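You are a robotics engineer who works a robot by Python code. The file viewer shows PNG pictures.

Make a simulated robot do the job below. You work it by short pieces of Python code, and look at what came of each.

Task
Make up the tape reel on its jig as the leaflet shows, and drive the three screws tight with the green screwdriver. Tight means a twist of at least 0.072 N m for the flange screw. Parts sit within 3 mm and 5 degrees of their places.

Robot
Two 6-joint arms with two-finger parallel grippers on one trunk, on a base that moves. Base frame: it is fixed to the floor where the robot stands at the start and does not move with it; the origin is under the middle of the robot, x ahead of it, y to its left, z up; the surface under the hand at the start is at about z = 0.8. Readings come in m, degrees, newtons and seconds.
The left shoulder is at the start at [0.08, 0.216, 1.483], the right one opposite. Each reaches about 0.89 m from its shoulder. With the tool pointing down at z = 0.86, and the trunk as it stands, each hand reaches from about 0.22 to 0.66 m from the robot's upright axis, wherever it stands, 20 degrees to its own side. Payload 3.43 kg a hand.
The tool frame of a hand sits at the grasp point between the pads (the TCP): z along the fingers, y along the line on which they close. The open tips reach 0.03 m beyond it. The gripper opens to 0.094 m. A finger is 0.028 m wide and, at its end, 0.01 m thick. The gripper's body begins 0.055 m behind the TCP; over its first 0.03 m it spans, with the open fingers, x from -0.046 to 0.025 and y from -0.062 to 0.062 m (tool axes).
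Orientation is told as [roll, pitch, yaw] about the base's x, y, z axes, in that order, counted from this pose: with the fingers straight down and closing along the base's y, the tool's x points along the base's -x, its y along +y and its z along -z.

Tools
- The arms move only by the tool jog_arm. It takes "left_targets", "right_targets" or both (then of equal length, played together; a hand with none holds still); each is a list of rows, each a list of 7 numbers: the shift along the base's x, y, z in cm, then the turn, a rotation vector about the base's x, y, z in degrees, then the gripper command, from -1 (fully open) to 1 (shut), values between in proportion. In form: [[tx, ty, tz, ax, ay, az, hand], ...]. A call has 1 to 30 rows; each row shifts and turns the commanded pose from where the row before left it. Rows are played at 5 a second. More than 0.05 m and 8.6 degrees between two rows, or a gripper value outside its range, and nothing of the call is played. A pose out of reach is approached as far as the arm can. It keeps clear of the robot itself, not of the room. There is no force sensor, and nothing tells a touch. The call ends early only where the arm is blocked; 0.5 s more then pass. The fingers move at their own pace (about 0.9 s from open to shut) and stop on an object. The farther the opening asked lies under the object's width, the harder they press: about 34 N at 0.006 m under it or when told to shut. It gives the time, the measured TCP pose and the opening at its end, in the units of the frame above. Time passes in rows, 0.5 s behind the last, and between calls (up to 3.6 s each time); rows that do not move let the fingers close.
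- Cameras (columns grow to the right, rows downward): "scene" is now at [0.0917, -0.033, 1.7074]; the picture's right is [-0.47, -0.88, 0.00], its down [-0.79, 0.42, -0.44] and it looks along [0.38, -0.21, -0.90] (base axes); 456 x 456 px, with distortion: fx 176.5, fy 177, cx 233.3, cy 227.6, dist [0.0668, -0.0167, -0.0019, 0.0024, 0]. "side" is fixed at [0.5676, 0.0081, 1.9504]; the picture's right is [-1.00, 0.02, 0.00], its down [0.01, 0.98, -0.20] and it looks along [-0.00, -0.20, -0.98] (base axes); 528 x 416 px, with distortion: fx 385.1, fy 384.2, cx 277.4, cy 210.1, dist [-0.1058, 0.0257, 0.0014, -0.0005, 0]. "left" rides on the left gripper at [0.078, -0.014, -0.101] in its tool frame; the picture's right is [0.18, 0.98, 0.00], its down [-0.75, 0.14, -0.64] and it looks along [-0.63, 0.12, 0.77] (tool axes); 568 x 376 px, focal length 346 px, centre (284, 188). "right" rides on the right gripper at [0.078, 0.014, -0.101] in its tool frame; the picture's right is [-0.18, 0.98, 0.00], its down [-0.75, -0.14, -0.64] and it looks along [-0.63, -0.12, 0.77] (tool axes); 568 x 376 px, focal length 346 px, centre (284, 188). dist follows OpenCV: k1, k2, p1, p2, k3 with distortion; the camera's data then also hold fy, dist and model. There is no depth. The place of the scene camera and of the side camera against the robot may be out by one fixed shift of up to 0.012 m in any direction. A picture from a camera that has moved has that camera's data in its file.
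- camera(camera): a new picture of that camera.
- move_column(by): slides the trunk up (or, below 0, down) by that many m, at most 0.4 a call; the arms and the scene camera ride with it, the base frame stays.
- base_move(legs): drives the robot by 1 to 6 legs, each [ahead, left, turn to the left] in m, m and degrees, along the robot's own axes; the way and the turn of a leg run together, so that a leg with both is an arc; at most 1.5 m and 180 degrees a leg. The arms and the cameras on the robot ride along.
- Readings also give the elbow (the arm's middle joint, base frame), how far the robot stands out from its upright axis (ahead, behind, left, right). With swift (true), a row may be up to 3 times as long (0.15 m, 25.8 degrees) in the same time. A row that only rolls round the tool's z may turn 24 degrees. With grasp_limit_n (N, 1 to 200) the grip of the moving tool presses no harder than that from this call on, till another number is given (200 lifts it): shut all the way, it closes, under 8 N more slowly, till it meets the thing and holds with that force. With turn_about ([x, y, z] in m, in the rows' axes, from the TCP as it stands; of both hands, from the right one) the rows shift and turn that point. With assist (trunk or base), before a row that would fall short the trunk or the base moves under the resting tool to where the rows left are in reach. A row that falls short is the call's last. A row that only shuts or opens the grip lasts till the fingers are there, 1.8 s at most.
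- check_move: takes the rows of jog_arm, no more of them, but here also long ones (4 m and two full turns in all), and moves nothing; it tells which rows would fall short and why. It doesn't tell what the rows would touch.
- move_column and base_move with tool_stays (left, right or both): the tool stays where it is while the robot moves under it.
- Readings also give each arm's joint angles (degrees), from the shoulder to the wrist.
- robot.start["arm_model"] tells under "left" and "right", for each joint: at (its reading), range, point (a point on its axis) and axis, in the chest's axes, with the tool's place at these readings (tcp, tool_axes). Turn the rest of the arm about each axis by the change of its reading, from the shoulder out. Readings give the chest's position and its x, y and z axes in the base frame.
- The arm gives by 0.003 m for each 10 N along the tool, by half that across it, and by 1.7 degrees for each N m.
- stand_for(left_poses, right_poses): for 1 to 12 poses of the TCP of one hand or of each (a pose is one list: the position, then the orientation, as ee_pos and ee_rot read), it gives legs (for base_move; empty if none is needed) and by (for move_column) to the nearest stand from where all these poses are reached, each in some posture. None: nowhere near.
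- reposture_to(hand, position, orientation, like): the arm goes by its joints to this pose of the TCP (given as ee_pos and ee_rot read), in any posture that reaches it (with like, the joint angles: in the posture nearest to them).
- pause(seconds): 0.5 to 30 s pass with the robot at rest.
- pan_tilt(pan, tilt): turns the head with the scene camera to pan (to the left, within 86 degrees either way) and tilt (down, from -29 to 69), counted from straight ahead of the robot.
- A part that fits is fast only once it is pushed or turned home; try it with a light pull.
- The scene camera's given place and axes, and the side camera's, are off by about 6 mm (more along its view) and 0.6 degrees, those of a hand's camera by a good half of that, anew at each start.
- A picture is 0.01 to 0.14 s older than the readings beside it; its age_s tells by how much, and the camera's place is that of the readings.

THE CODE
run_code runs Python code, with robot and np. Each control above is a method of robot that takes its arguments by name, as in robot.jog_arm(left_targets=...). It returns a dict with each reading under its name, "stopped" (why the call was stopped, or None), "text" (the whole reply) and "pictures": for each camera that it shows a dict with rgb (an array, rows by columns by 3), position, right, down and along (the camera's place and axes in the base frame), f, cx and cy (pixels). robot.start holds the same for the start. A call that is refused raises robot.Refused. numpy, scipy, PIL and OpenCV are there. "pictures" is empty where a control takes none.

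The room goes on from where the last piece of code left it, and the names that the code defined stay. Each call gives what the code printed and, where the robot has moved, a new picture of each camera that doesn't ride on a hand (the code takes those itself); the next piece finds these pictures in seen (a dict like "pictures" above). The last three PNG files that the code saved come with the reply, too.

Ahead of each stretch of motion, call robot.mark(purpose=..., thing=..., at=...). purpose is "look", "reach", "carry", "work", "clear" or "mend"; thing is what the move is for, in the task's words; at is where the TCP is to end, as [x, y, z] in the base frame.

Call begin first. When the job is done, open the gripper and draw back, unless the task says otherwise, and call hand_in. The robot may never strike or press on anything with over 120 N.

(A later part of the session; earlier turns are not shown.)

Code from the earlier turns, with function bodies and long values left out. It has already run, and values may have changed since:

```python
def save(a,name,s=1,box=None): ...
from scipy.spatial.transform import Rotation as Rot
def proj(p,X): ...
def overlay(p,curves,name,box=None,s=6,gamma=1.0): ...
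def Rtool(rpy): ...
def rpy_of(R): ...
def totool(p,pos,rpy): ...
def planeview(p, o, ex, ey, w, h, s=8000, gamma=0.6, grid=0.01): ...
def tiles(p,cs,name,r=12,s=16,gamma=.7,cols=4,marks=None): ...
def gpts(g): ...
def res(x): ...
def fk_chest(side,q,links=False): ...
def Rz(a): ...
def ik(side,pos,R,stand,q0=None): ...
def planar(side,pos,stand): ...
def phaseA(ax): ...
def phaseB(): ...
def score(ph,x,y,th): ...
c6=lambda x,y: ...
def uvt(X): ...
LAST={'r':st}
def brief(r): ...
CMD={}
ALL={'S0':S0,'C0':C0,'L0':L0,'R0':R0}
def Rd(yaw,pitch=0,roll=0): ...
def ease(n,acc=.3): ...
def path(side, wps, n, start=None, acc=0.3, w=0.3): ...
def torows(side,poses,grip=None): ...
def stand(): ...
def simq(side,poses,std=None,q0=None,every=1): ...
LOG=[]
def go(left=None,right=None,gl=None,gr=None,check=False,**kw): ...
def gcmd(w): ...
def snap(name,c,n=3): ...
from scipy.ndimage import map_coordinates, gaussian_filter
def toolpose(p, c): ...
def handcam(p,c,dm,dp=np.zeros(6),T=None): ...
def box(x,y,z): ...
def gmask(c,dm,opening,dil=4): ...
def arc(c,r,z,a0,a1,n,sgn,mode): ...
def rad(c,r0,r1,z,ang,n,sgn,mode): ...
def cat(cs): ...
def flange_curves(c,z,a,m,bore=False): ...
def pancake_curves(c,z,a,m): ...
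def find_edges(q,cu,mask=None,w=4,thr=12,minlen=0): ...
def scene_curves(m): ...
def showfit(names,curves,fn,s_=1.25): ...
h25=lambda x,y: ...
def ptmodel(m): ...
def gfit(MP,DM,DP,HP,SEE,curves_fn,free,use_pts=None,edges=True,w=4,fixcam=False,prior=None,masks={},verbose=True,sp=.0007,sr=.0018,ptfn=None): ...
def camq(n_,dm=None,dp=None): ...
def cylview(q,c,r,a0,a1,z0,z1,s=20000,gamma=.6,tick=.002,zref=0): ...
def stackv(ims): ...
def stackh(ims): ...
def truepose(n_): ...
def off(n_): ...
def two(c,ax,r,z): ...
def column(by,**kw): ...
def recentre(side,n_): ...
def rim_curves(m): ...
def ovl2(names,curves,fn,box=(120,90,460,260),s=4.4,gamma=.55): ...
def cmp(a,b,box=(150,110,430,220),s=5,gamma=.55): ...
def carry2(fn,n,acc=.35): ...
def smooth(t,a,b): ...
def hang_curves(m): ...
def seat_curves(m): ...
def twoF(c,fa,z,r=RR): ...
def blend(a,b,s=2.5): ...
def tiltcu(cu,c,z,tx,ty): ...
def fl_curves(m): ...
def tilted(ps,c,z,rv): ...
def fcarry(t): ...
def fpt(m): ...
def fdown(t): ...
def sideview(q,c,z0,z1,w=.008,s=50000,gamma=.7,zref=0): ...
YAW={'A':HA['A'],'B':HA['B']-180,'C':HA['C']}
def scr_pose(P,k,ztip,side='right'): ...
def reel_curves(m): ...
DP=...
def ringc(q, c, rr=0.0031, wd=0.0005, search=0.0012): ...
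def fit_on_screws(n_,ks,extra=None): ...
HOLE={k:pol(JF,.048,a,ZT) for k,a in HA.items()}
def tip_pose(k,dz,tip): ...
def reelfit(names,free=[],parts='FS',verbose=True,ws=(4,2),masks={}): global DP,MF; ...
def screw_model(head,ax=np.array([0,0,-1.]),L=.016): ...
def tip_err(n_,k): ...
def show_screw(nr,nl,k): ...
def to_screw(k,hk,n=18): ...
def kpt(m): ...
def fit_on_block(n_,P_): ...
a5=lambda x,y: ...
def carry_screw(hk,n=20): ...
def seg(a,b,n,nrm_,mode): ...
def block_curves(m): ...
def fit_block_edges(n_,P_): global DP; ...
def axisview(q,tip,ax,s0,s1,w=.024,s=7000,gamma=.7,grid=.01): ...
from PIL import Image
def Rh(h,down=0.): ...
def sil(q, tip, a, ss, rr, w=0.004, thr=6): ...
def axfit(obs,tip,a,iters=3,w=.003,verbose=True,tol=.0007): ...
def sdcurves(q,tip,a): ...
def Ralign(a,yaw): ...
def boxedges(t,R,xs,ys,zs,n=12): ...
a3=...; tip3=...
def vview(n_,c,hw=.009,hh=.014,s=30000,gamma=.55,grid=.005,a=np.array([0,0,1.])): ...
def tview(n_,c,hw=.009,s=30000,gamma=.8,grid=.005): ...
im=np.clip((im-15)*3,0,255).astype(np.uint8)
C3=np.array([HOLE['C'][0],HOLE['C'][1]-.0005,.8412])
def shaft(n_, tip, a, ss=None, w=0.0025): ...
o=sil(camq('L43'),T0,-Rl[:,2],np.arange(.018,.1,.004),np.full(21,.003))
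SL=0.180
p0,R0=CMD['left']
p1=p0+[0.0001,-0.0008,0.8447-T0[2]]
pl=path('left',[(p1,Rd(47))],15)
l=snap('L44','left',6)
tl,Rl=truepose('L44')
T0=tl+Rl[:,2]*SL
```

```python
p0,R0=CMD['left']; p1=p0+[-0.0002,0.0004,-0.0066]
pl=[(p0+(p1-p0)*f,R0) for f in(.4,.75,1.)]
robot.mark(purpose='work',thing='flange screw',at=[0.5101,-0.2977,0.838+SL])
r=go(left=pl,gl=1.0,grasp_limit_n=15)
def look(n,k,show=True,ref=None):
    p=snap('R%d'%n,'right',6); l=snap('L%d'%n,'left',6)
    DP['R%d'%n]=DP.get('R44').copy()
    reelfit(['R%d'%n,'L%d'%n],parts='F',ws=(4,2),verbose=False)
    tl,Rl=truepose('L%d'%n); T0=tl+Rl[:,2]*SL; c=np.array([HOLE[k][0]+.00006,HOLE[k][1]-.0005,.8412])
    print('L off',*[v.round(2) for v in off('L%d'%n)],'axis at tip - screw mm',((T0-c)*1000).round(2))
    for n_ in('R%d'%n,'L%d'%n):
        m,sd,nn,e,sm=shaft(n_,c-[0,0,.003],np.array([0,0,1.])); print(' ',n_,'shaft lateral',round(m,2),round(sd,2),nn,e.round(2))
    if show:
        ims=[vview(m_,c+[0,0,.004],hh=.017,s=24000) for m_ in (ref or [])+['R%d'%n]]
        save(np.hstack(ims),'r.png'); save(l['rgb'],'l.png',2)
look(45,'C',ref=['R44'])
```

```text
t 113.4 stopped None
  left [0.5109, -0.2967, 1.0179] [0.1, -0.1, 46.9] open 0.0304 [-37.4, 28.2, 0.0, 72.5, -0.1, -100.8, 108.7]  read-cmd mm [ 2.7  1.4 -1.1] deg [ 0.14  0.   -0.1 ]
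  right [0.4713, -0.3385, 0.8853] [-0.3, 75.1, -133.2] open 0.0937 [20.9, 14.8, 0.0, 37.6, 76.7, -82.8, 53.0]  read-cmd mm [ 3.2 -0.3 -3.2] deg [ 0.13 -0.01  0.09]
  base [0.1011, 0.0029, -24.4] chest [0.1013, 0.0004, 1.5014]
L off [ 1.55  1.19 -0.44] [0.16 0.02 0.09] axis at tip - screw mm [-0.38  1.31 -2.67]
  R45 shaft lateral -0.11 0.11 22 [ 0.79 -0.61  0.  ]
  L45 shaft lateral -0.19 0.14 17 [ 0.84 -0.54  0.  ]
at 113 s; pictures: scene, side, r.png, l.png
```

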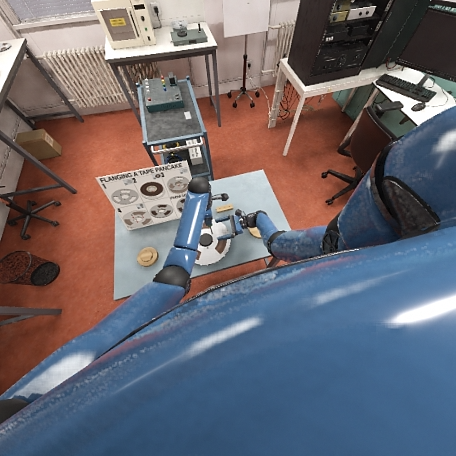

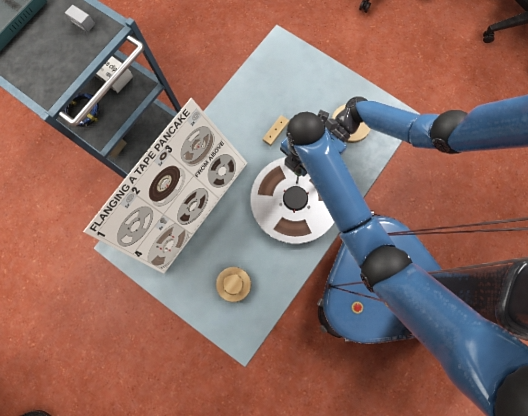

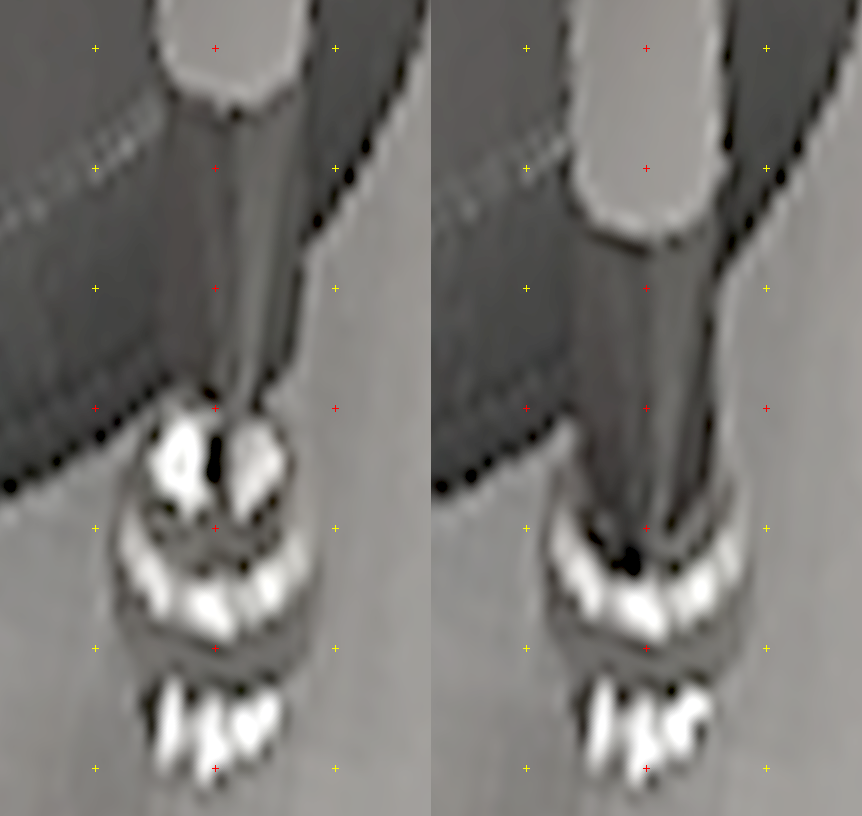

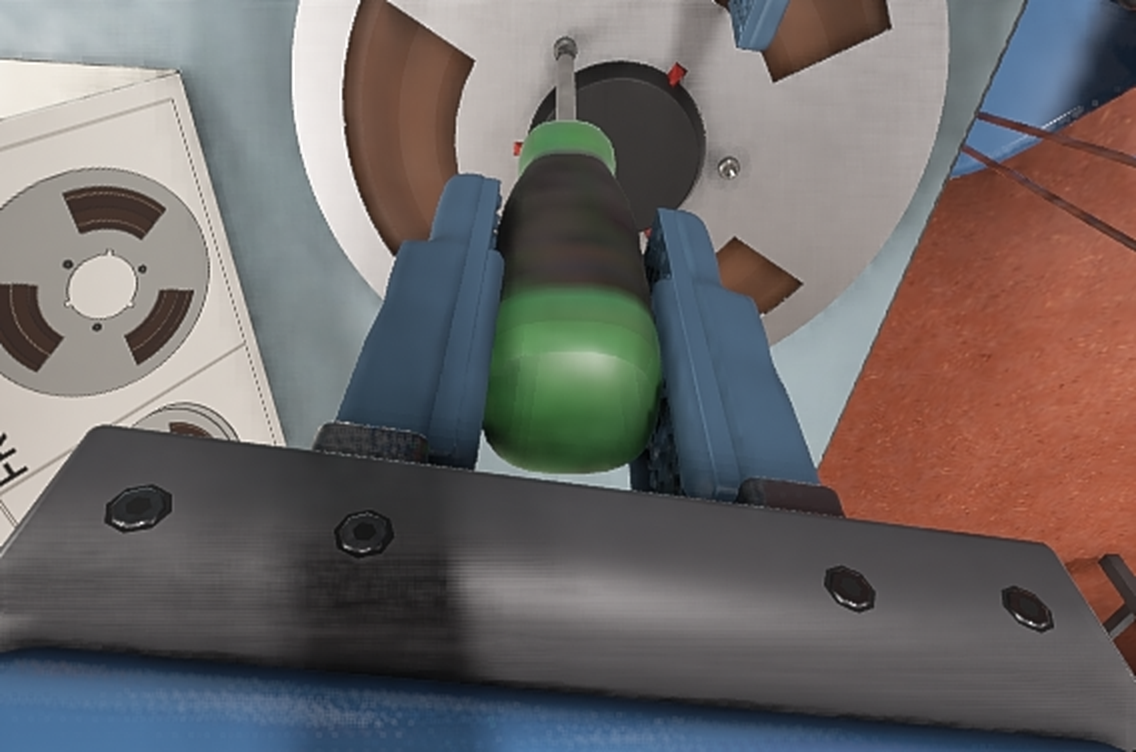

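```python
ECC=np.array([0.0006,-0.0009,SL])
def tipcmd():
    p,R=CMD['left']; return p+R@ECC
def yawcmd(): return YAW[0]
YAW=[47.]
def rollsteps(total,mx=23.9):
    n=int(np.ceil(abs(total)/mx+.6)); w=np.ones(n); w[0]=.6; w[-1]=.7
    w*=abs(total)/w.sum()
    while w.max()>mx: n+=1; w=np.ones(n); w[0]=.6; w[-1]=.7; w*=abs(total)/w.sum()
    return list(np.sign(total)*w)
def tiprows(steps,**kw):
    # steps: (dx,dy,dz in mm, dyaw in deg) of the screwdriver's tip
    rows=[[s[0]/10,s[1]/10,s[2]/10,0,0,float(s[3]),1.0] for s in steps]
    p,R=CMD['left']; t=p+R@ECC
    r=robot.jog_arm(left_targets=rows,turn_about=[float(v) for v in R@ECC],**kw)
    S=np.sum(steps,0); YAW[0]+=S[3]; R=Rz(S[3])@R; CMD['left']=(t+S[:3]/1000-R@ECC,R)
    LAST['r']=r; LOG.append((r,dict(CMD))); brief(r)
    if r['stopped']: print(r['text'])
    return r
print(rollsteps(-270))
try:
    r=tiprows([(0,0,-1.3,0)]+[(0,0,0,d) for d in rollsteps(-270)])
    look(46,'C',ref=['R45'])
except robot.Refused as e: print('refused',e)
```

```text
[np.float64(-14.336283185840708), np.float64(-23.893805309734514), np.float64(-23.893805309734514), np.float64(-23.893805309734514), np.float64(-23.893805309734514), np.float64(-23.893805309734514), np.float64(-23.893805309734514), np.float64(-23.893805309734514), np.float64(-23.893805309734514), np.float64(-23.893805309734514), np.float64(-23.893805309734514), np.float64(-16.725663716814157)]
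t 116.3 stopped None
  left [0.5089, -0.2987, 1.0169] [-0.3, 0.2, 136.6] open 0.0304 [-37.8, 28.2, 0.0, 72.3, -0.4, -100.3, -161.2]  read-cmd mm [ 1.5  0.7 -0.8] deg [ 0.08 -0.35 -0.4 ]
  right [0.4714, -0.3387, 0.8853] [-0.5, 75.1, -133.2] open 0.0937 [20.9, 14.8, 0.0, 37.6, 76.7, -82.8, 53.0]  read-cmd mm [ 3.3 -0.5 -3.2] deg [0.16 0.03 0.28]
  base [0.1011, 0.0029, -24.4] chest [0.1015, 0.0003, 1.5014]
L off [ 0.88  0.14 -0.45] [ 0.05 -0.36 -0.08] axis at tip - screw mm [-0.65 -1.42 -3.99]
  R46 shaft lateral 0.08 0.03 22 [ 0.79 -0.61  0.  ]
  L46 shaft lateral -0.04 0.03 8 [ 0.57  0.82 -0.  ]
at 116 s; pictures: scene, side, r.png, l.png
```

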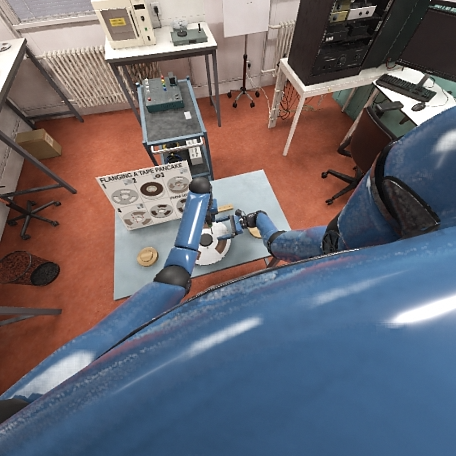

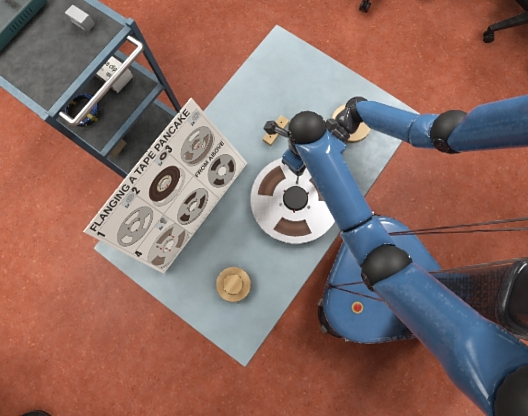

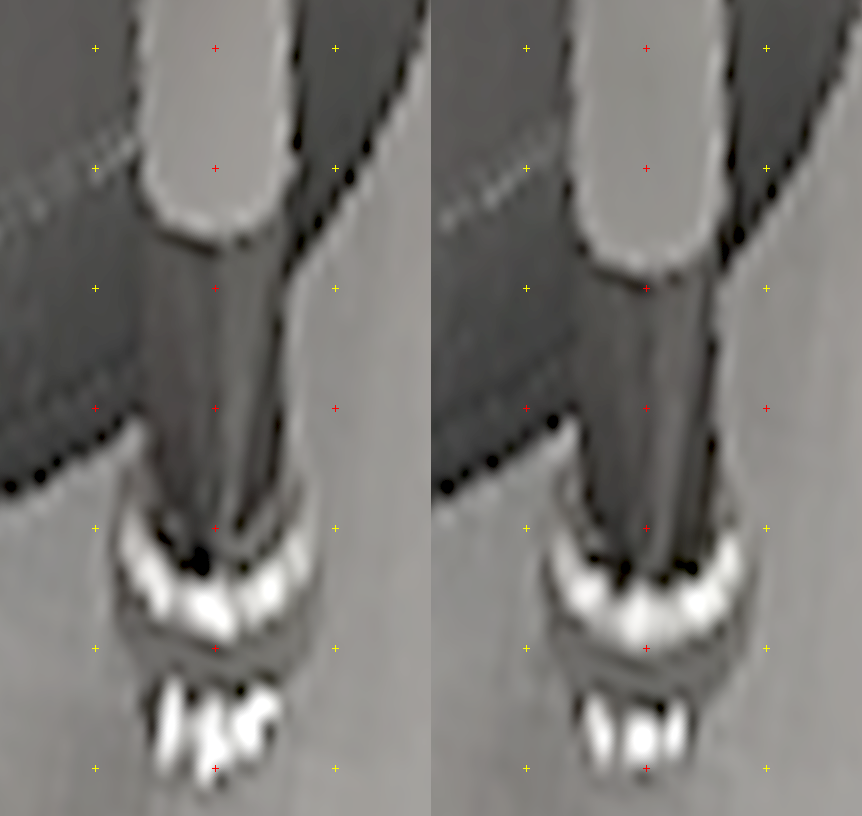

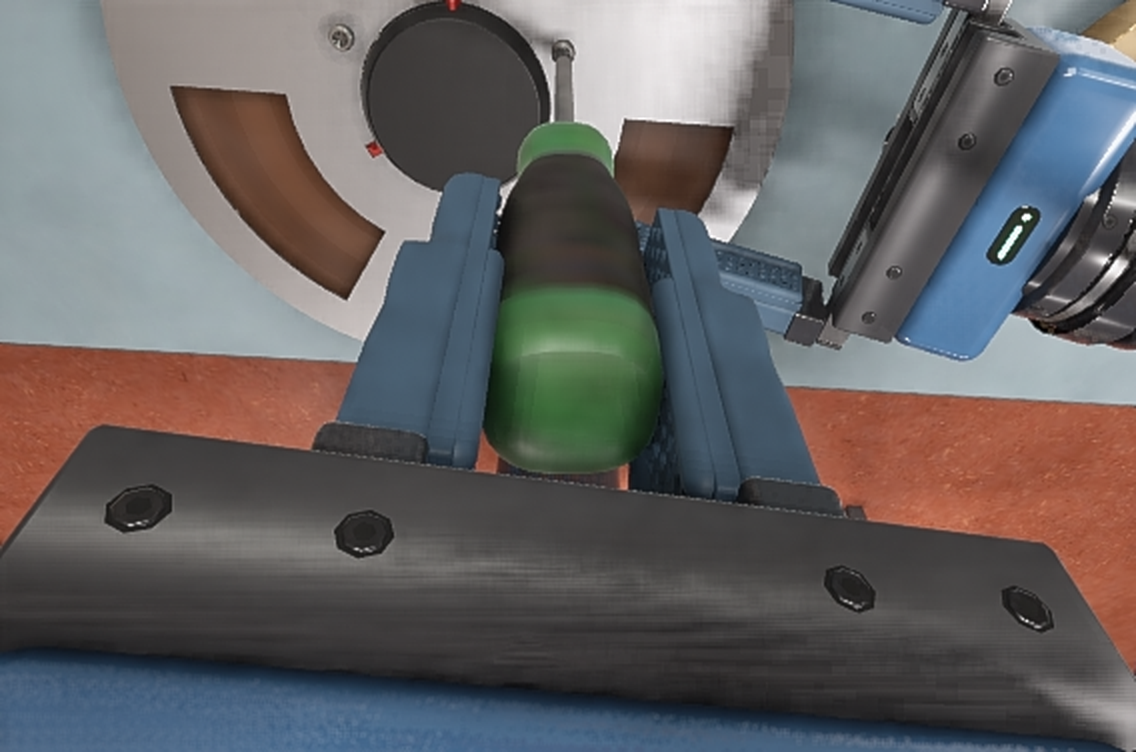

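```python
r=tiprows([(0,0,3.5,0),(0,0,2.0,0)]+[(0,0,0,d) for d in rollsteps(270)])
look(47,'C',ref=['R44','R46'])
def lcomp(names,box=(262,8,306,80),s=8): save(np.hstack([ALL[n]['rgb'][box[1]:box[3],box[0]:box[2]] for n in names]),'l.png',s)
lcomp(['L44','L45','L46','L47'])
```

```text
t 119.5 stopped None
  left [0.5089, -0.2965, 1.0227] [-0.1, 0.3, 46.9] open 0.0304 [-37.4, 28.0, 0.0, 73.7, 0.1, -101.5, 108.7]  read-cmd mm [ 0.7  1.6 -0.5] deg [-0.29  0.13 -0.1 ]
  right [0.4712, -0.3385, 0.8854] [-0.3, 75.0, -133.2] open 0.0937 [20.9, 14.8, 0.0, 37.6, 76.7, -82.8, 53.0]  read-cmd mm [ 3.1 -0.3 -3.1] deg [0.05 0.06 0.09]
  base [0.1011, 0.0029, -24.4] chest [0.1011, 0.0005, 1.5014]
L off [ 0.87  1.72 -0.44] [-0.23  0.08 -0.06] axis at tip - screw mm [-1.24  0.61  1.52]
  R47 shaft lateral -0.35 0.2 21 [ 0.79 -0.61  0.  ]
  L47 shaft lateral -0.45 0.17 12 [ 0.83 -0.56  0.  ]
at 120 s; pictures: scene, side, r.png, l.png
```

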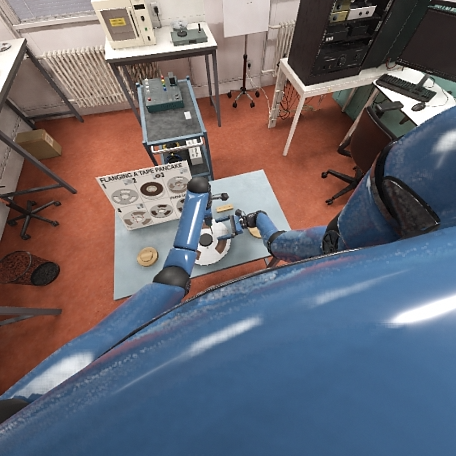

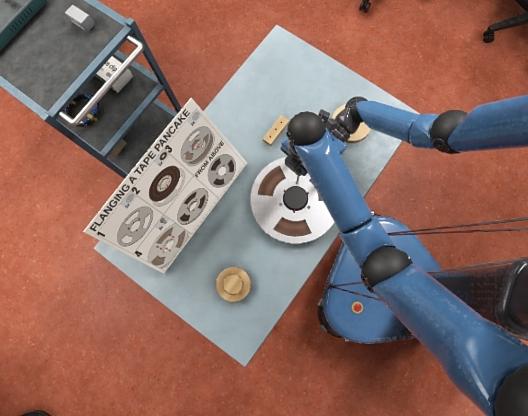

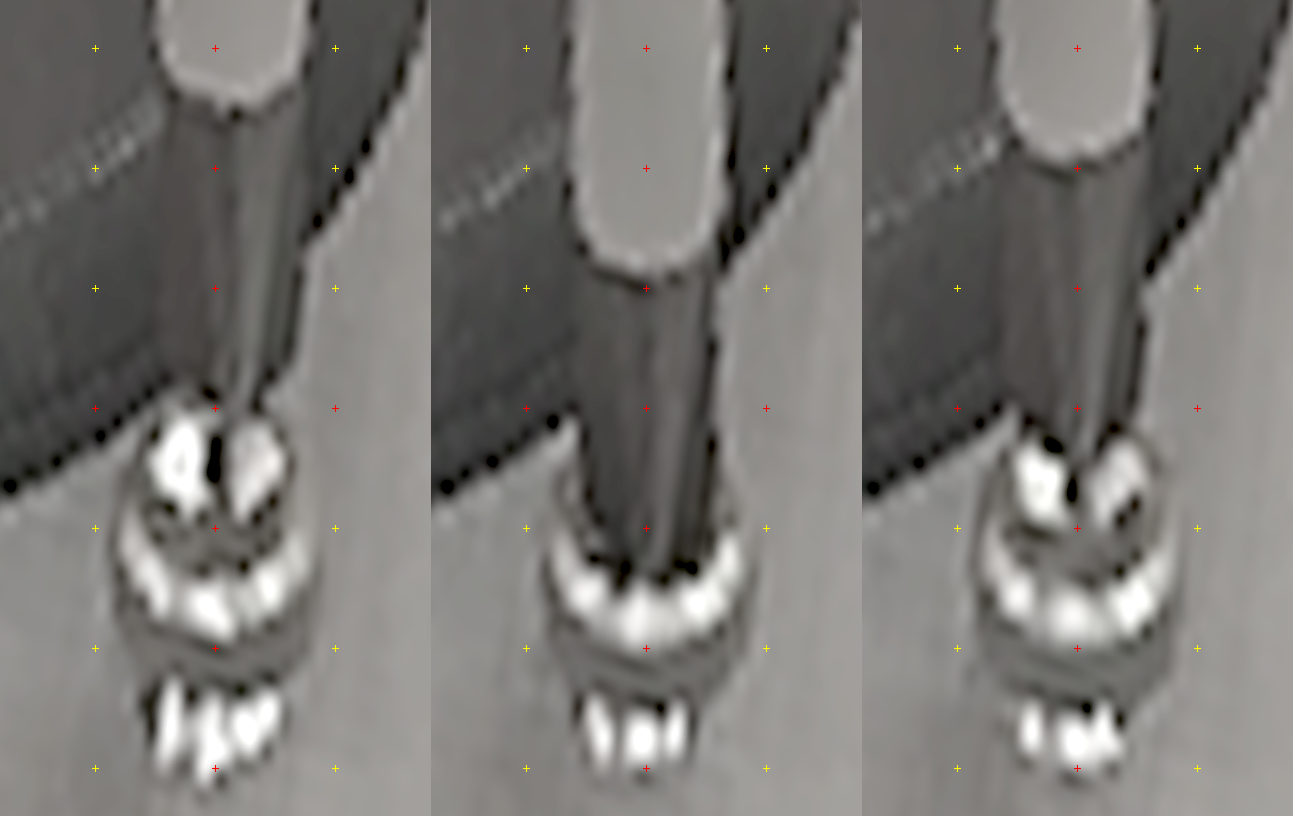

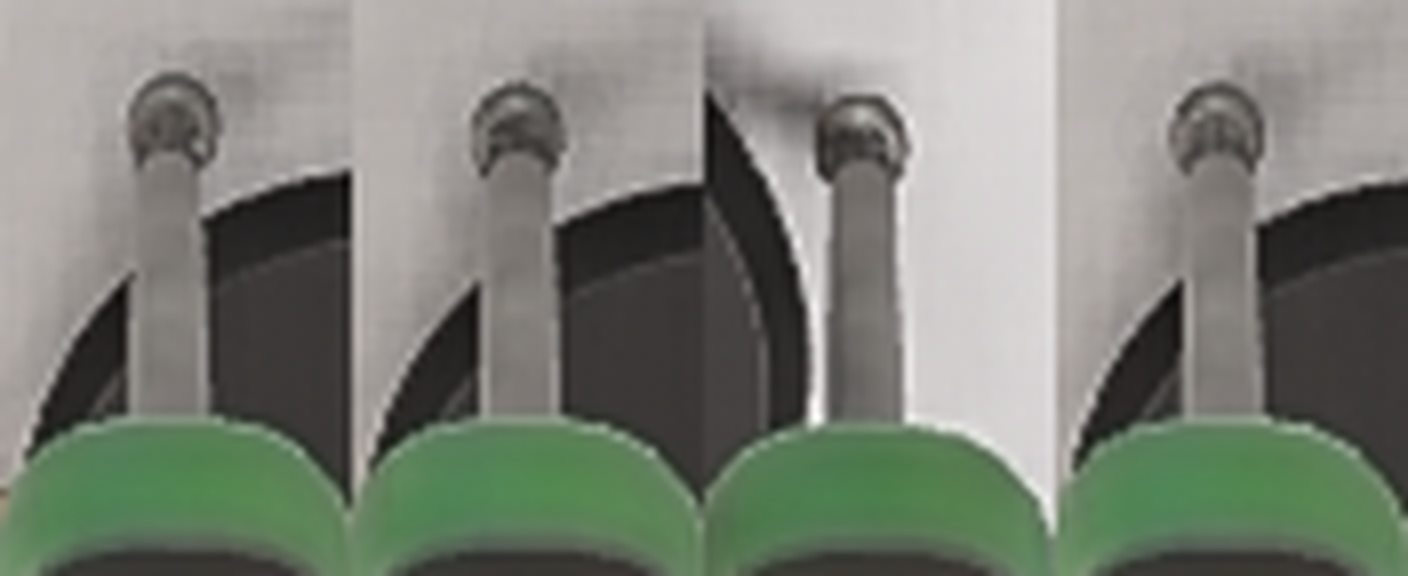

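```python
def zmeas(n_,k,show=False):
    # apparent heights (m) of the shaft's chrome end and of the head's lower rim, in the upright plane through the screw
    c=np.array([HOLE[k][0]+.00006,HOLE[k][1]-.0005,.8412]); q=camq(n_); e=np.cross([0,0,1.],q['position']-c); e/=np.linalg.norm(e)
    zz=np.arange(-.012,.024,.00005); pr=0
    for o in np.linspace(-.001,.001,9):
        uv=proj(q,c+e*o+zz[:,None]*[0,0,1.])-.5; pr=pr+map_coordinates(q['rgb'].astype(float).mean(2),[uv[:,1],uv[:,0]],order=3)/9
    g=np.gradient(gaussian_filter(pr,5)); m=zz>.002; i=np.argmax(g*m); w=(np.abs(zz-zz[i])<.0007)*np.clip(g,0,None)
    return (zz*w).sum()/w.sum()*1000
r=tiprows([(0.3,0.5,-3.6,0),(0.1,0.2,-3.0,0)]+[(0,0,0,d) for d in rollsteps(-270)])
look(48,'C',ref=['R46','R47'])
lcomp(['L45','L46','L47','L48'])
print([round(zmeas('R%d'%n,'C'),2) for n in range(44,49)], tipcmd())
```

```text
t 122.8 stopped None
  left [0.509, -0.297, 1.0169] [-0.1, 0.4, 136.5] open 0.0304 [-37.7, 27.9, 0.0, 72.8, -0.4, -100.3, -161.4]  read-cmd mm [1.2 1.7 0.3] deg [-0.2  -0.36 -0.5 ]
  right [0.4713, -0.3385, 0.8854] [-0.3, 75.0, -133.2] open 0.0937 [20.9, 14.8, 0.0, 37.6, 76.7, -82.8, 53.0]  read-cmd mm [ 3.2 -0.3 -3.1] deg [0.05 0.06 0.09]
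  base [0.1011, 0.0029, -24.4] chest [0.1013, 0.0005, 1.5014]
L off [-0.02  1.32  0.1 ] [-0.09 -0.38 -0.05] axis at tip - screw mm [-1.09  0.05 -4.53]
  R48 shaft lateral -0.13 0.11 22 [ 0.79 -0.61  0.  ]
  L48 shaft lateral 0.06 0.09 11 [ 0.55  0.83 -0.  ]
[np.float64(16.83), np.float64(11.24), np.float64(9.73), np.float64(14.48), np.float64(9.17)] [ 0.5088 -0.2985  0.8366]
at 123 s; pictures: scene, side, r.png, l.png
```

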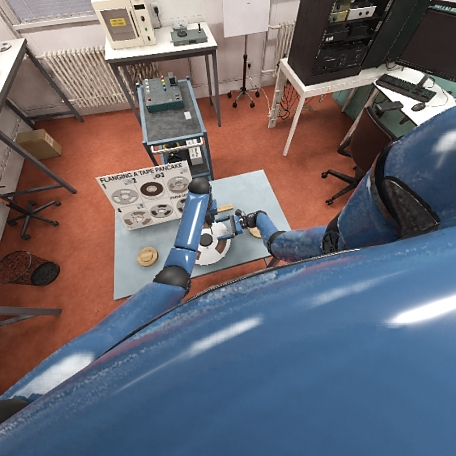

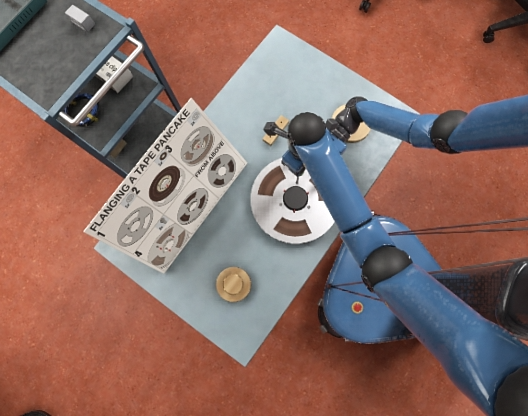

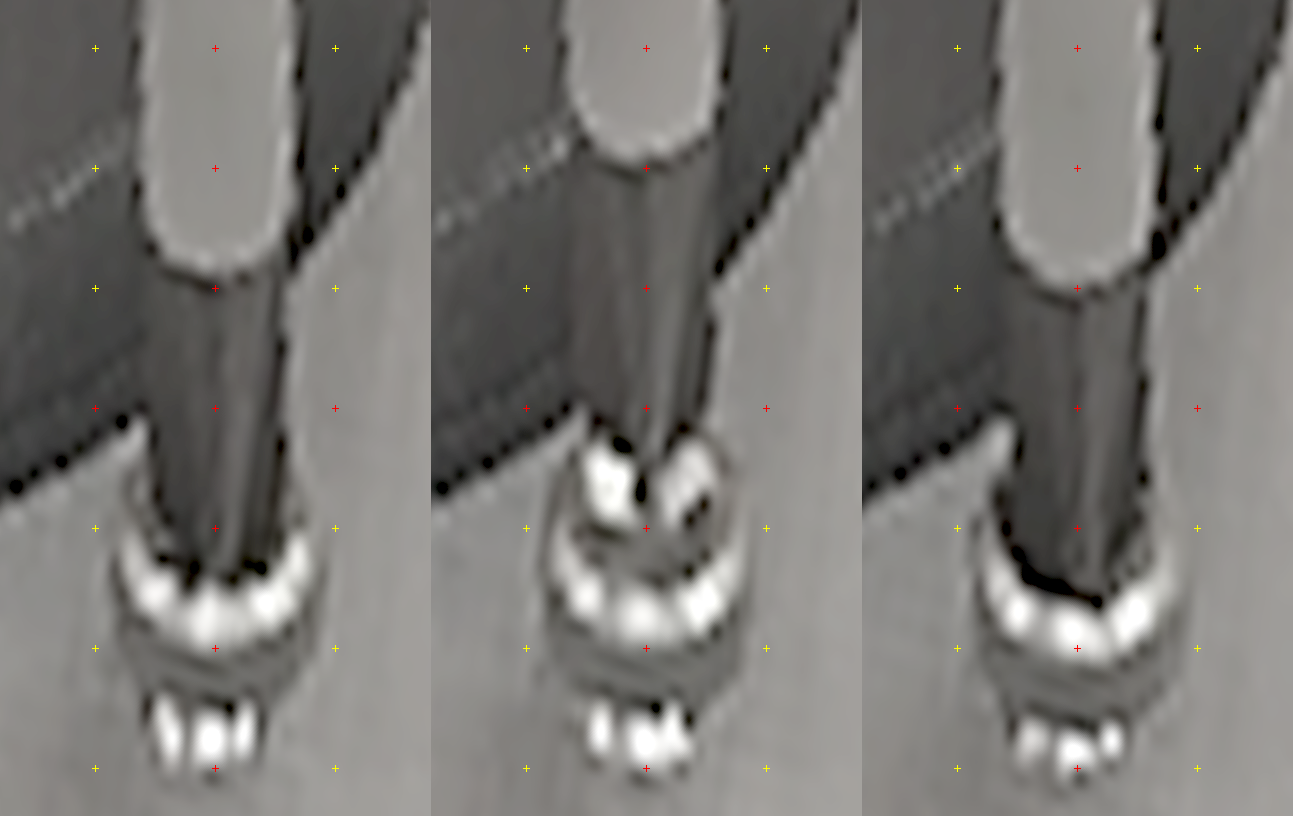

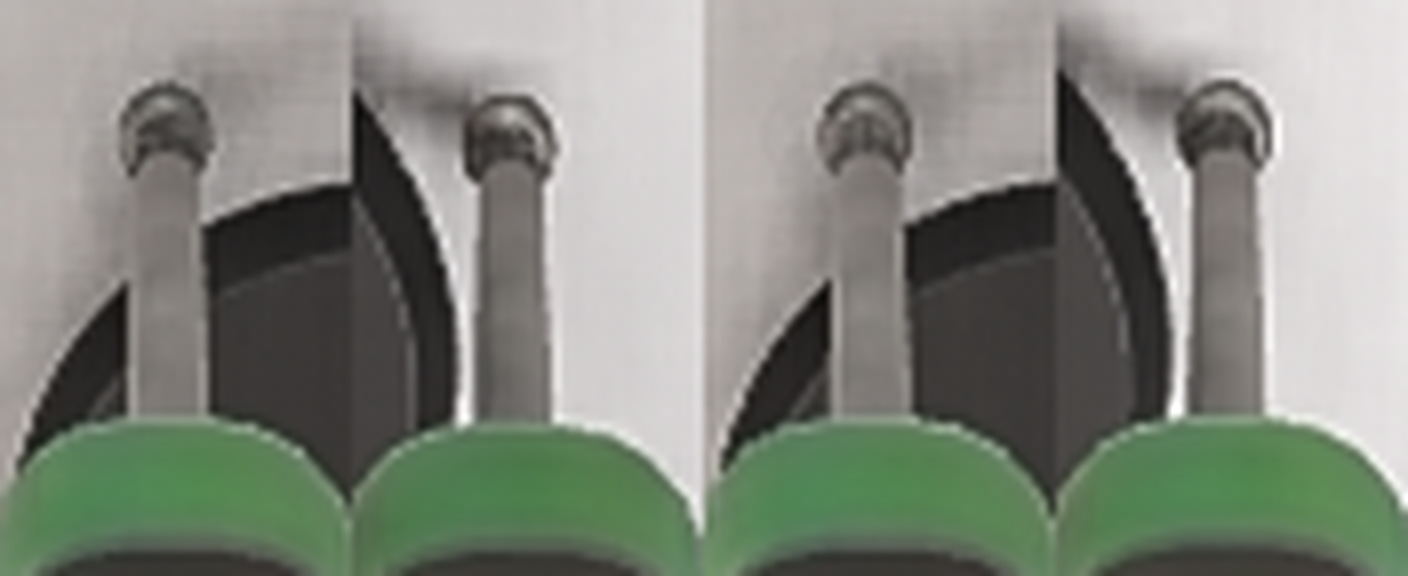

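```python
NS=[48]; ZM={'C':[9.73,9.17]}
def cycle(k,adv=0.6,lift=5.6,back=270,fwd=270,dxy=(0,0),**kw):
    st=[(0,0,lift*.62,0),(0,0,lift*.38,0)]+[(0,0,0,d) for d in rollsteps(back)]
    d=lift+adv; st+=[(dxy[0],dxy[1],-d*.55,0),(0,0,-d*.45,0)]+[(0,0,0,d_) for d_ in rollsteps(-fwd)]
    r=tiprows(st,**kw); NS[0]+=1; look(NS[0],k,show=False); z=zmeas('R%d'%NS[0],k); ZM[k].append(round(z,2)); print('  stroke',len(ZM[k]),'z',round(z,2))
    return r,z
def strip(ns,k,fn='r.png',s=20000,hh=.015,dz=.001):
    c=np.array([HOLE[k][0]+.00006,HOLE[k][1]-.0005,.8412])
    save(np.hstack([vview('R%d'%n,c+[0,0,dz],hw=.0075,hh=hh,s=s) for n in ns]),fn)
for i in range(3):
    z0=ZM['C'][-1]; r,z=cycle('C')
    if r['stopped'] or z0-z<0.35: break
strip(range(48,NS[0]+1),'C'); lcomp(['L%d'%n for n in range(48,NS[0]+1)]); print(ZM)
```

```text
t 128.8 stopped None
  left [0.5091, -0.2964, 1.0156] [-0.1, 0.2, 136.5] open 0.0304 [-37.5, 28.0, 0.0, 72.4, -0.1, -100.3, -161.5]  read-cmd mm [ 1.3  2.3 -0.4] deg [-0.06 -0.21 -0.5 ]
  right [0.4714, -0.3387, 0.8853] [-0.4, 75.1, -133.3] open 0.0937 [20.9, 14.8, 0.0, 37.6, 76.7, -82.8, 53.0]  read-cmd mm [ 3.3 -0.5 -3.2] deg [0.14 0.01 0.09]
  base [0.1011, 0.0029, -24.4] chest [0.1014, 0.0002, 1.5014]
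L off [ 0.72  1.1  -0.05] [-0.04 -0.22 -0.07] axis at tip - screw mm [-0.87 -0.04 -5.28]
  R49 shaft lateral -0.2 0.12 22 [ 0.79 -0.61  0.  ]
  L49 shaft lateral 0.14 0.08 11 [ 0.55  0.84 -0.  ]
  stroke 3 z 8.52
t 134.9 stopped None
  left [0.5081, -0.2978, 1.0159] [-0.2, 0.3, 136.7] open 0.0304 [-37.7, 28.0, 0.0, 72.4, -0.2, -100.2, -161.3]  read-cmd mm [0.3 0.9 0.5] deg [-0.06 -0.36 -0.3 ]
  right [0.4714, -0.3388, 0.8852] [-0.4, 75.1, -133.3] open 0.0937 [20.9, 14.8, 0.0, 37.6, 76.7, -82.8, 53.0]  read-cmd mm [ 3.3 -0.6 -3.3] deg [0.14 0.01 0.09]
  base [0.1011, 0.0029, -24.4] chest [0.1014, -0.0, 1.5014]
L off [0.53 0.32 0.45] [-0.   -0.34 -0.08] axis at tip - screw mm [-0.67 -0.69 -5.39]
  R50 shaft lateral -0.11 0.11 22 [ 0.79 -0.61  0.  ]
  L50 shaft lateral 0.15 0.05 10 [ 0.56  0.83 -0.  ]
  stroke 4 z 8.17
t 140.8 stopped None
  left [0.5086, -0.2984, 1.0169] [-0.4, 0.5, 137.3] open 0.0303 [-37.9, 28.2, 0.0, 72.3, -0.5, -100.2, -160.7]  read-cmd mm [0.8 0.3 2.1] deg [-0.05 -0.64  0.3 ]
  right [0.47, -0.3376, 0.8858] [-0.1, 75.1, -133.1] open 0.0937 [20.9, 14.7, 0.0, 37.7, 76.7, -82.8, 53.0]  read-cmd mm [ 1.9  0.6 -2.7] deg [ 0.09 -0.05 -0.  ]
  base [0.1011, 0.0029, -24.4] chest [0.1009, 0.001, 1.5026]
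L off [-0.12 -0.53  2.75] [-0.04 -0.59  0.52] axis at tip - screw mm [-0.53 -1.64 -3.67]
  R51 shaft lateral 1.34 0.2 20 [ 0.79 -0.62  0.  ]
  L51 shaft lateral -1.16 0.08 10 [ 0.57  0.82 -0.  ]
  stroke 5 z 9.52
{'C': [9.73, 9.17, np.float64(8.52), np.float64(8.17), np.float64(9.52)]}
at 141 s; pictures: scene, side, r.png, l.png
```

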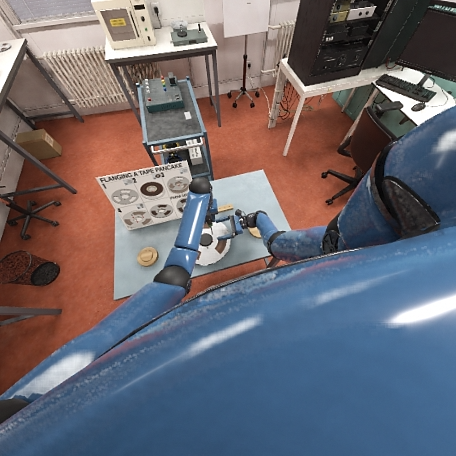

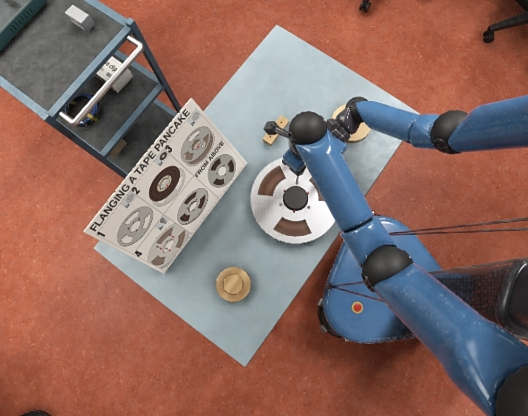

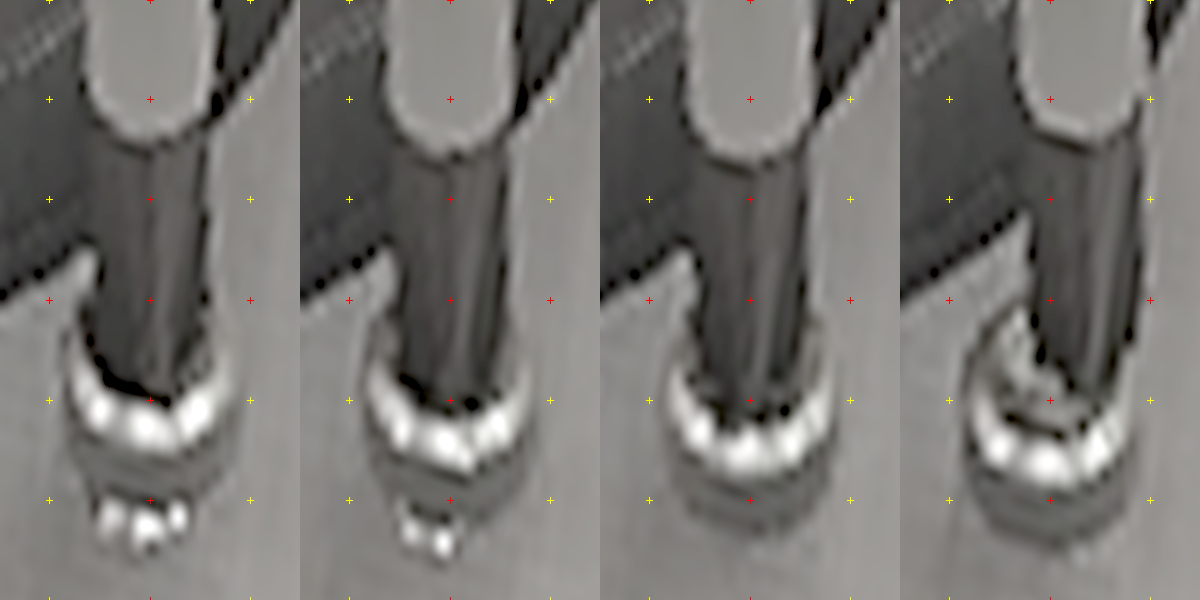

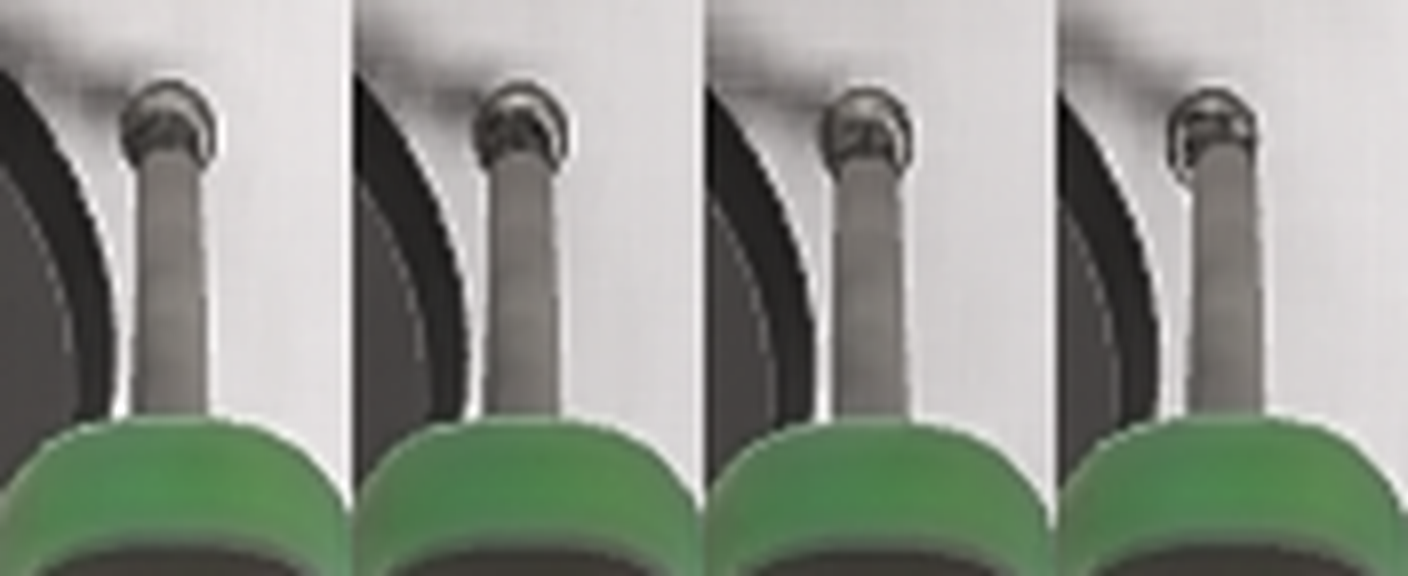

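```python
def headcurves(k,zu):
    c=np.array([HOLE[k][0]+.00006,HOLE[k][1]-.0005,0]); th=np.linspace(0,2*np.pi,60)
    ring=lambda r,z: c+np.c_[r*np.cos(th),r*np.sin(th),np.full(60,z)]
    return [ring(.00445,zu),ring(.00445,zu+.0022),ring(.0028,zu+.0039)]
def hview(n_,k,zus,s=14,gamma=.6,r=16):
    q=camq(n_); uv=proj(q,[HOLE[k][0],HOLE[k][1],.838])[0].astype(int); bx=(uv[0]-r,uv[1]-r-6,uv[0]+r,uv[1]+r); out=[]
    for zu in zus:
        overlay(q,[] if zu is None else headcurves(k,zu),'t.png',bx,s,gamma); out.append(np.array(Image.open('t.png')))
    return np.hstack(out)
save(np.vstack([hview('R44','C',[None,.8373,.838]),hview('R51','C',[None,.8333,.835])]),'r.png')
save(np.hstack([tview('L50',C3*[1,1,0]+[0,0,.839]),tview('L51',C3*[1,1,0]+[0,0,.839]),tview('R51',C3*[1,1,0]+[0,0,.8385])]),'l.png')
save(ALL['L51']['rgb'],'f.png',2)
for n in range(44,52): print(n,(DP['R%d'%n][:3]*1000).round(2),np.degrees(DP['R%d'%n][3:]).round(2),(truepose('R%d'%n)[0]*1000).round(2))
```

```text
44 [-1.03  0.59  0.27] [-0.07  0.05  0.09] [ 470.77 -337.98  885.41]
45 [-1.13  0.53  0.36] [-0.06  0.04  0.09] [ 470.77 -337.99  885.4 ]
46 [-0.93  0.51  0.28] [-0.07  0.03 -0.  ] [ 470.99 -338.11  885.32]
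47 [-0.98  0.46  0.28] [-0.03  0.02  0.1 ] [ 470.79 -338.05  885.38]
48 [-1.16  0.61  0.41] [-0.02  0.01  0.09] [ 470.7  -337.94  885.51]
49 [-1.04  0.63  0.28] [-0.07  0.04  0.1 ] [ 470.95 -338.03  885.32]
50 [-1.01  0.62  0.32] [-0.08  0.04  0.09] [ 470.97 -338.14  885.26]
51 [-1.    0.46  0.16] [-0.06  0.14  0.18] [ 470.11 -337.39  885.72]
at 141 s; pictures: r.png, l.png, f.png
```

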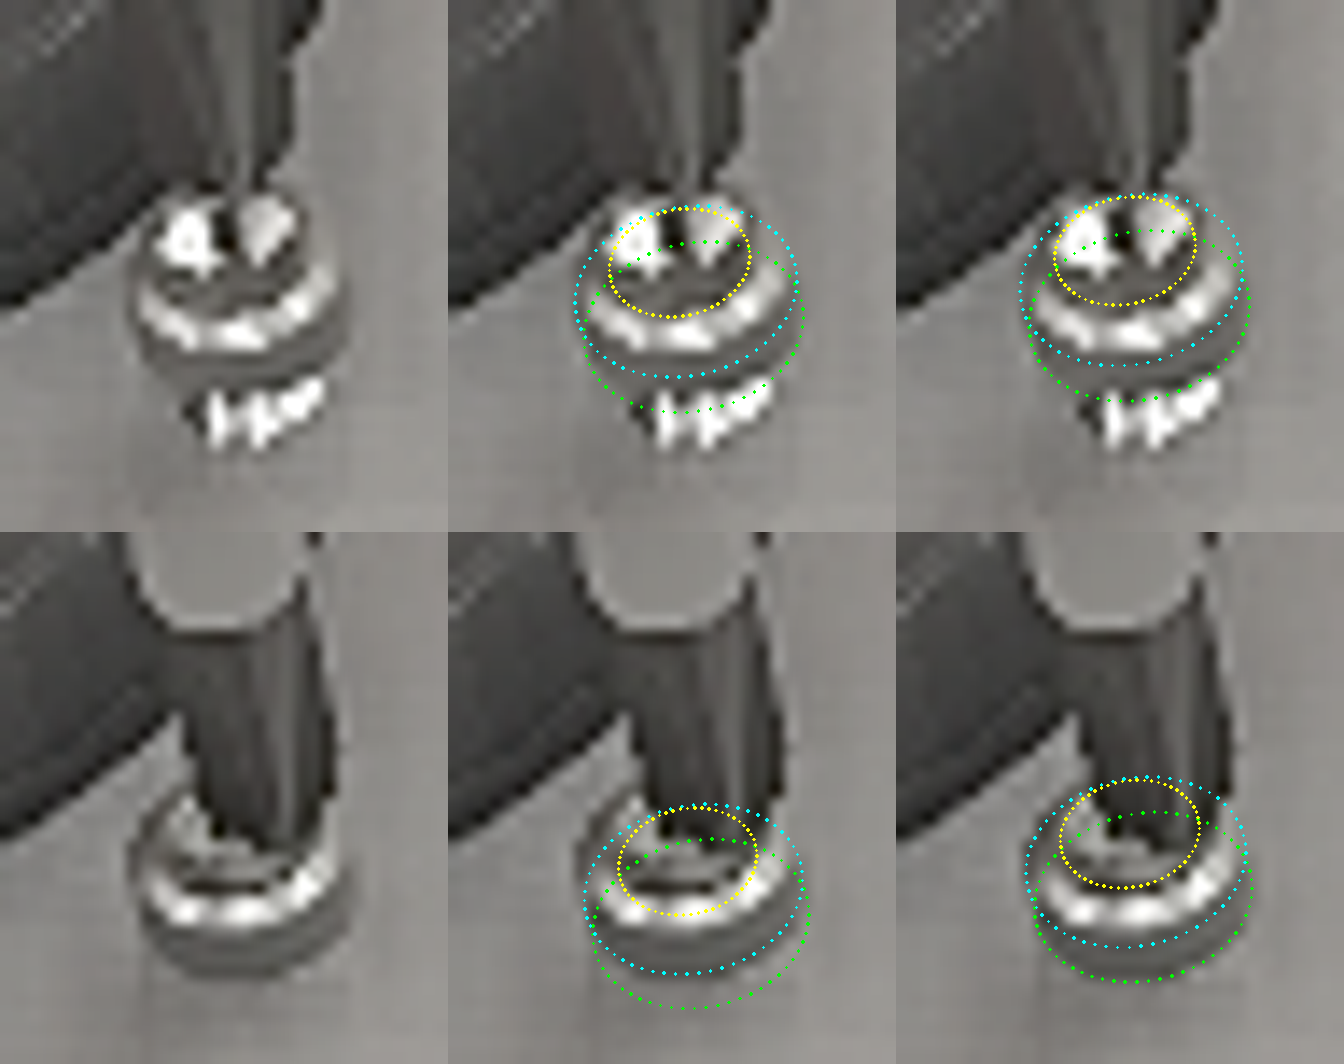

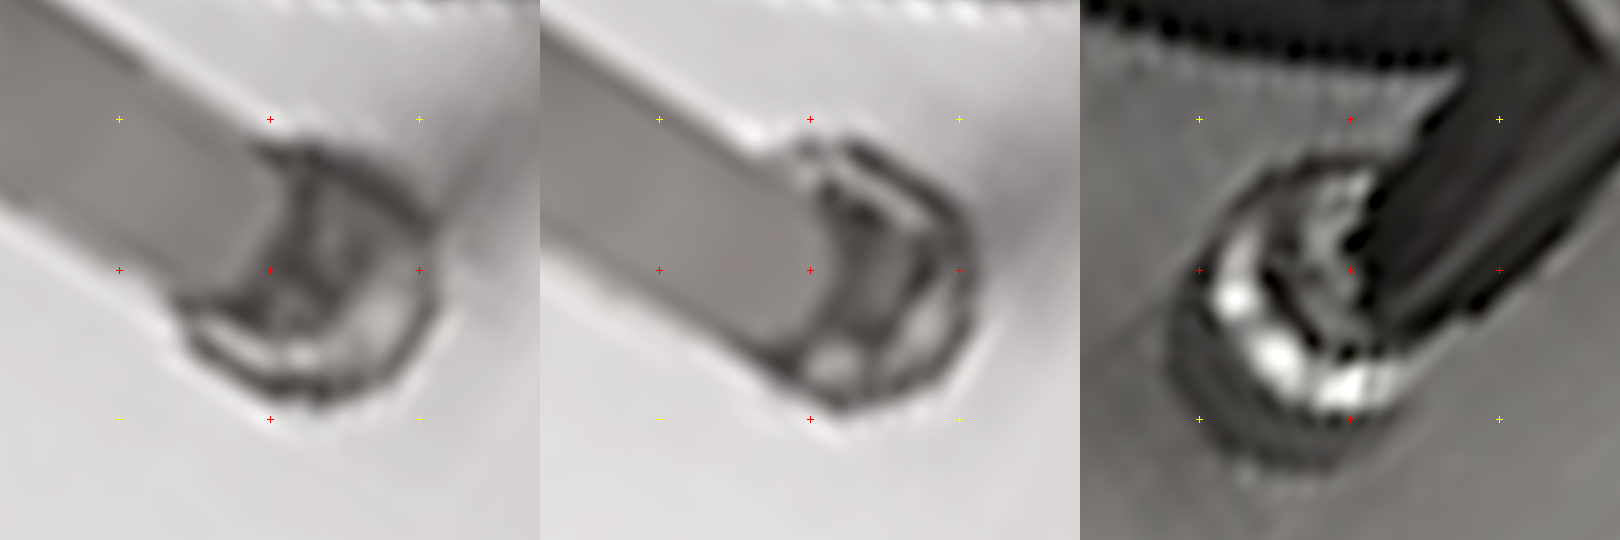

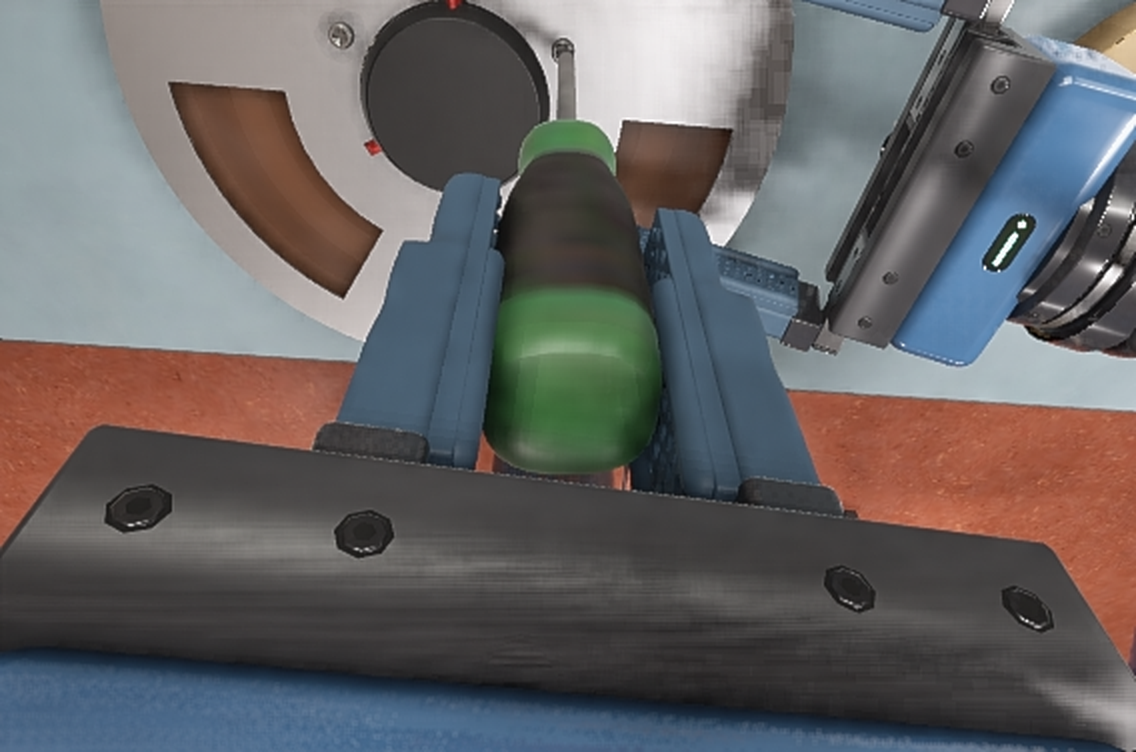

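```python
reelfit(['L37','L36'],parts='F',ws=(5,3,2))
def hv2(n_,k,zus,s=14,r=16,gamma=1.):
    q=camq(n_); uv=proj(q,[HOLE[k][0],HOLE[k][1],.838])[0].astype(int); bx=(uv[0]-r,uv[1]-r,uv[0]+r,uv[1]+r); out=[]
    c=np.array([HOLE[k][0],HOLE[k][1],0]); th=np.linspace(0,2*np.pi,40)
    for zu in zus:
        overlay(q,[] if zu is None else headcurves(k,zu)+[c+np.c_[.0028*np.cos(th),.0028*np.sin(th),np.full(40,.8333)]],'t.png',bx,s,gamma); out.append(np.array(Image.open('t.png')))
    return np.hstack(out)
save(np.vstack([hv2('L37','B',[None,.8373,.8382]),hv2('L37','A',[None,.8373,.8382])]),'l.png')
save(np.vstack([hv2('R44','C',[None,.8373,.8382],gamma=.6),hv2('R44','B',[None,.8373,.8382],gamma=.6)]),'r.png')
for rr,_ in LOG[-9:]: print(rr['time'] if 'time' in rr else '',rr['left_joint angles'],rr['left_ee_rot'])
```

```text
L37F:117/0.16  L36F:138/0.15  

L37 [ 0.65 -0.45  0.79] [0.01 0.09 0.07]
L36 [-0.4  -0.35 -0.15] [0.01 0.09 0.03]
108.7 [-37.4, 29.0, 0.0, 75.3, -0.1, -104.6, 18.5] [0.3, 0.3, -43.3]
112.5 [-37.4, 28.4, 0.0, 73.4, -0.1, -101.8, 108.7] [0.0, -0.1, 46.9]
113.4 [-37.4, 28.2, 0.0, 72.5, -0.1, -100.8, 108.7] [0.1, -0.1, 46.9]
116.3 [-37.8, 28.2, 0.0, 72.3, -0.4, -100.3, -161.2] [-0.3, 0.2, 136.6]
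119.5 [-37.4, 28.0, 0.0, 73.7, 0.1, -101.5, 108.7] [-0.1, 0.3, 46.9]
122.8 [-37.7, 27.9, 0.0, 72.8, -0.4, -100.3, -161.4] [-0.1, 0.4, 136.5]
128.8 [-37.5, 28.0, 0.0, 72.4, -0.1, -100.3, -161.5] [-0.1, 0.2, 136.5]
134.9 [-37.7, 28.0, 0.0, 72.4, -0.2, -100.2, -161.3] [-0.2, 0.3, 136.7]
140.8 [-37.9, 28.2, 0.0, 72.3, -0.5, -100.2, -160.7] [-0.4, 0.5, 137.3]
at 141 s; pictures: l.png, t.png, r.png
```

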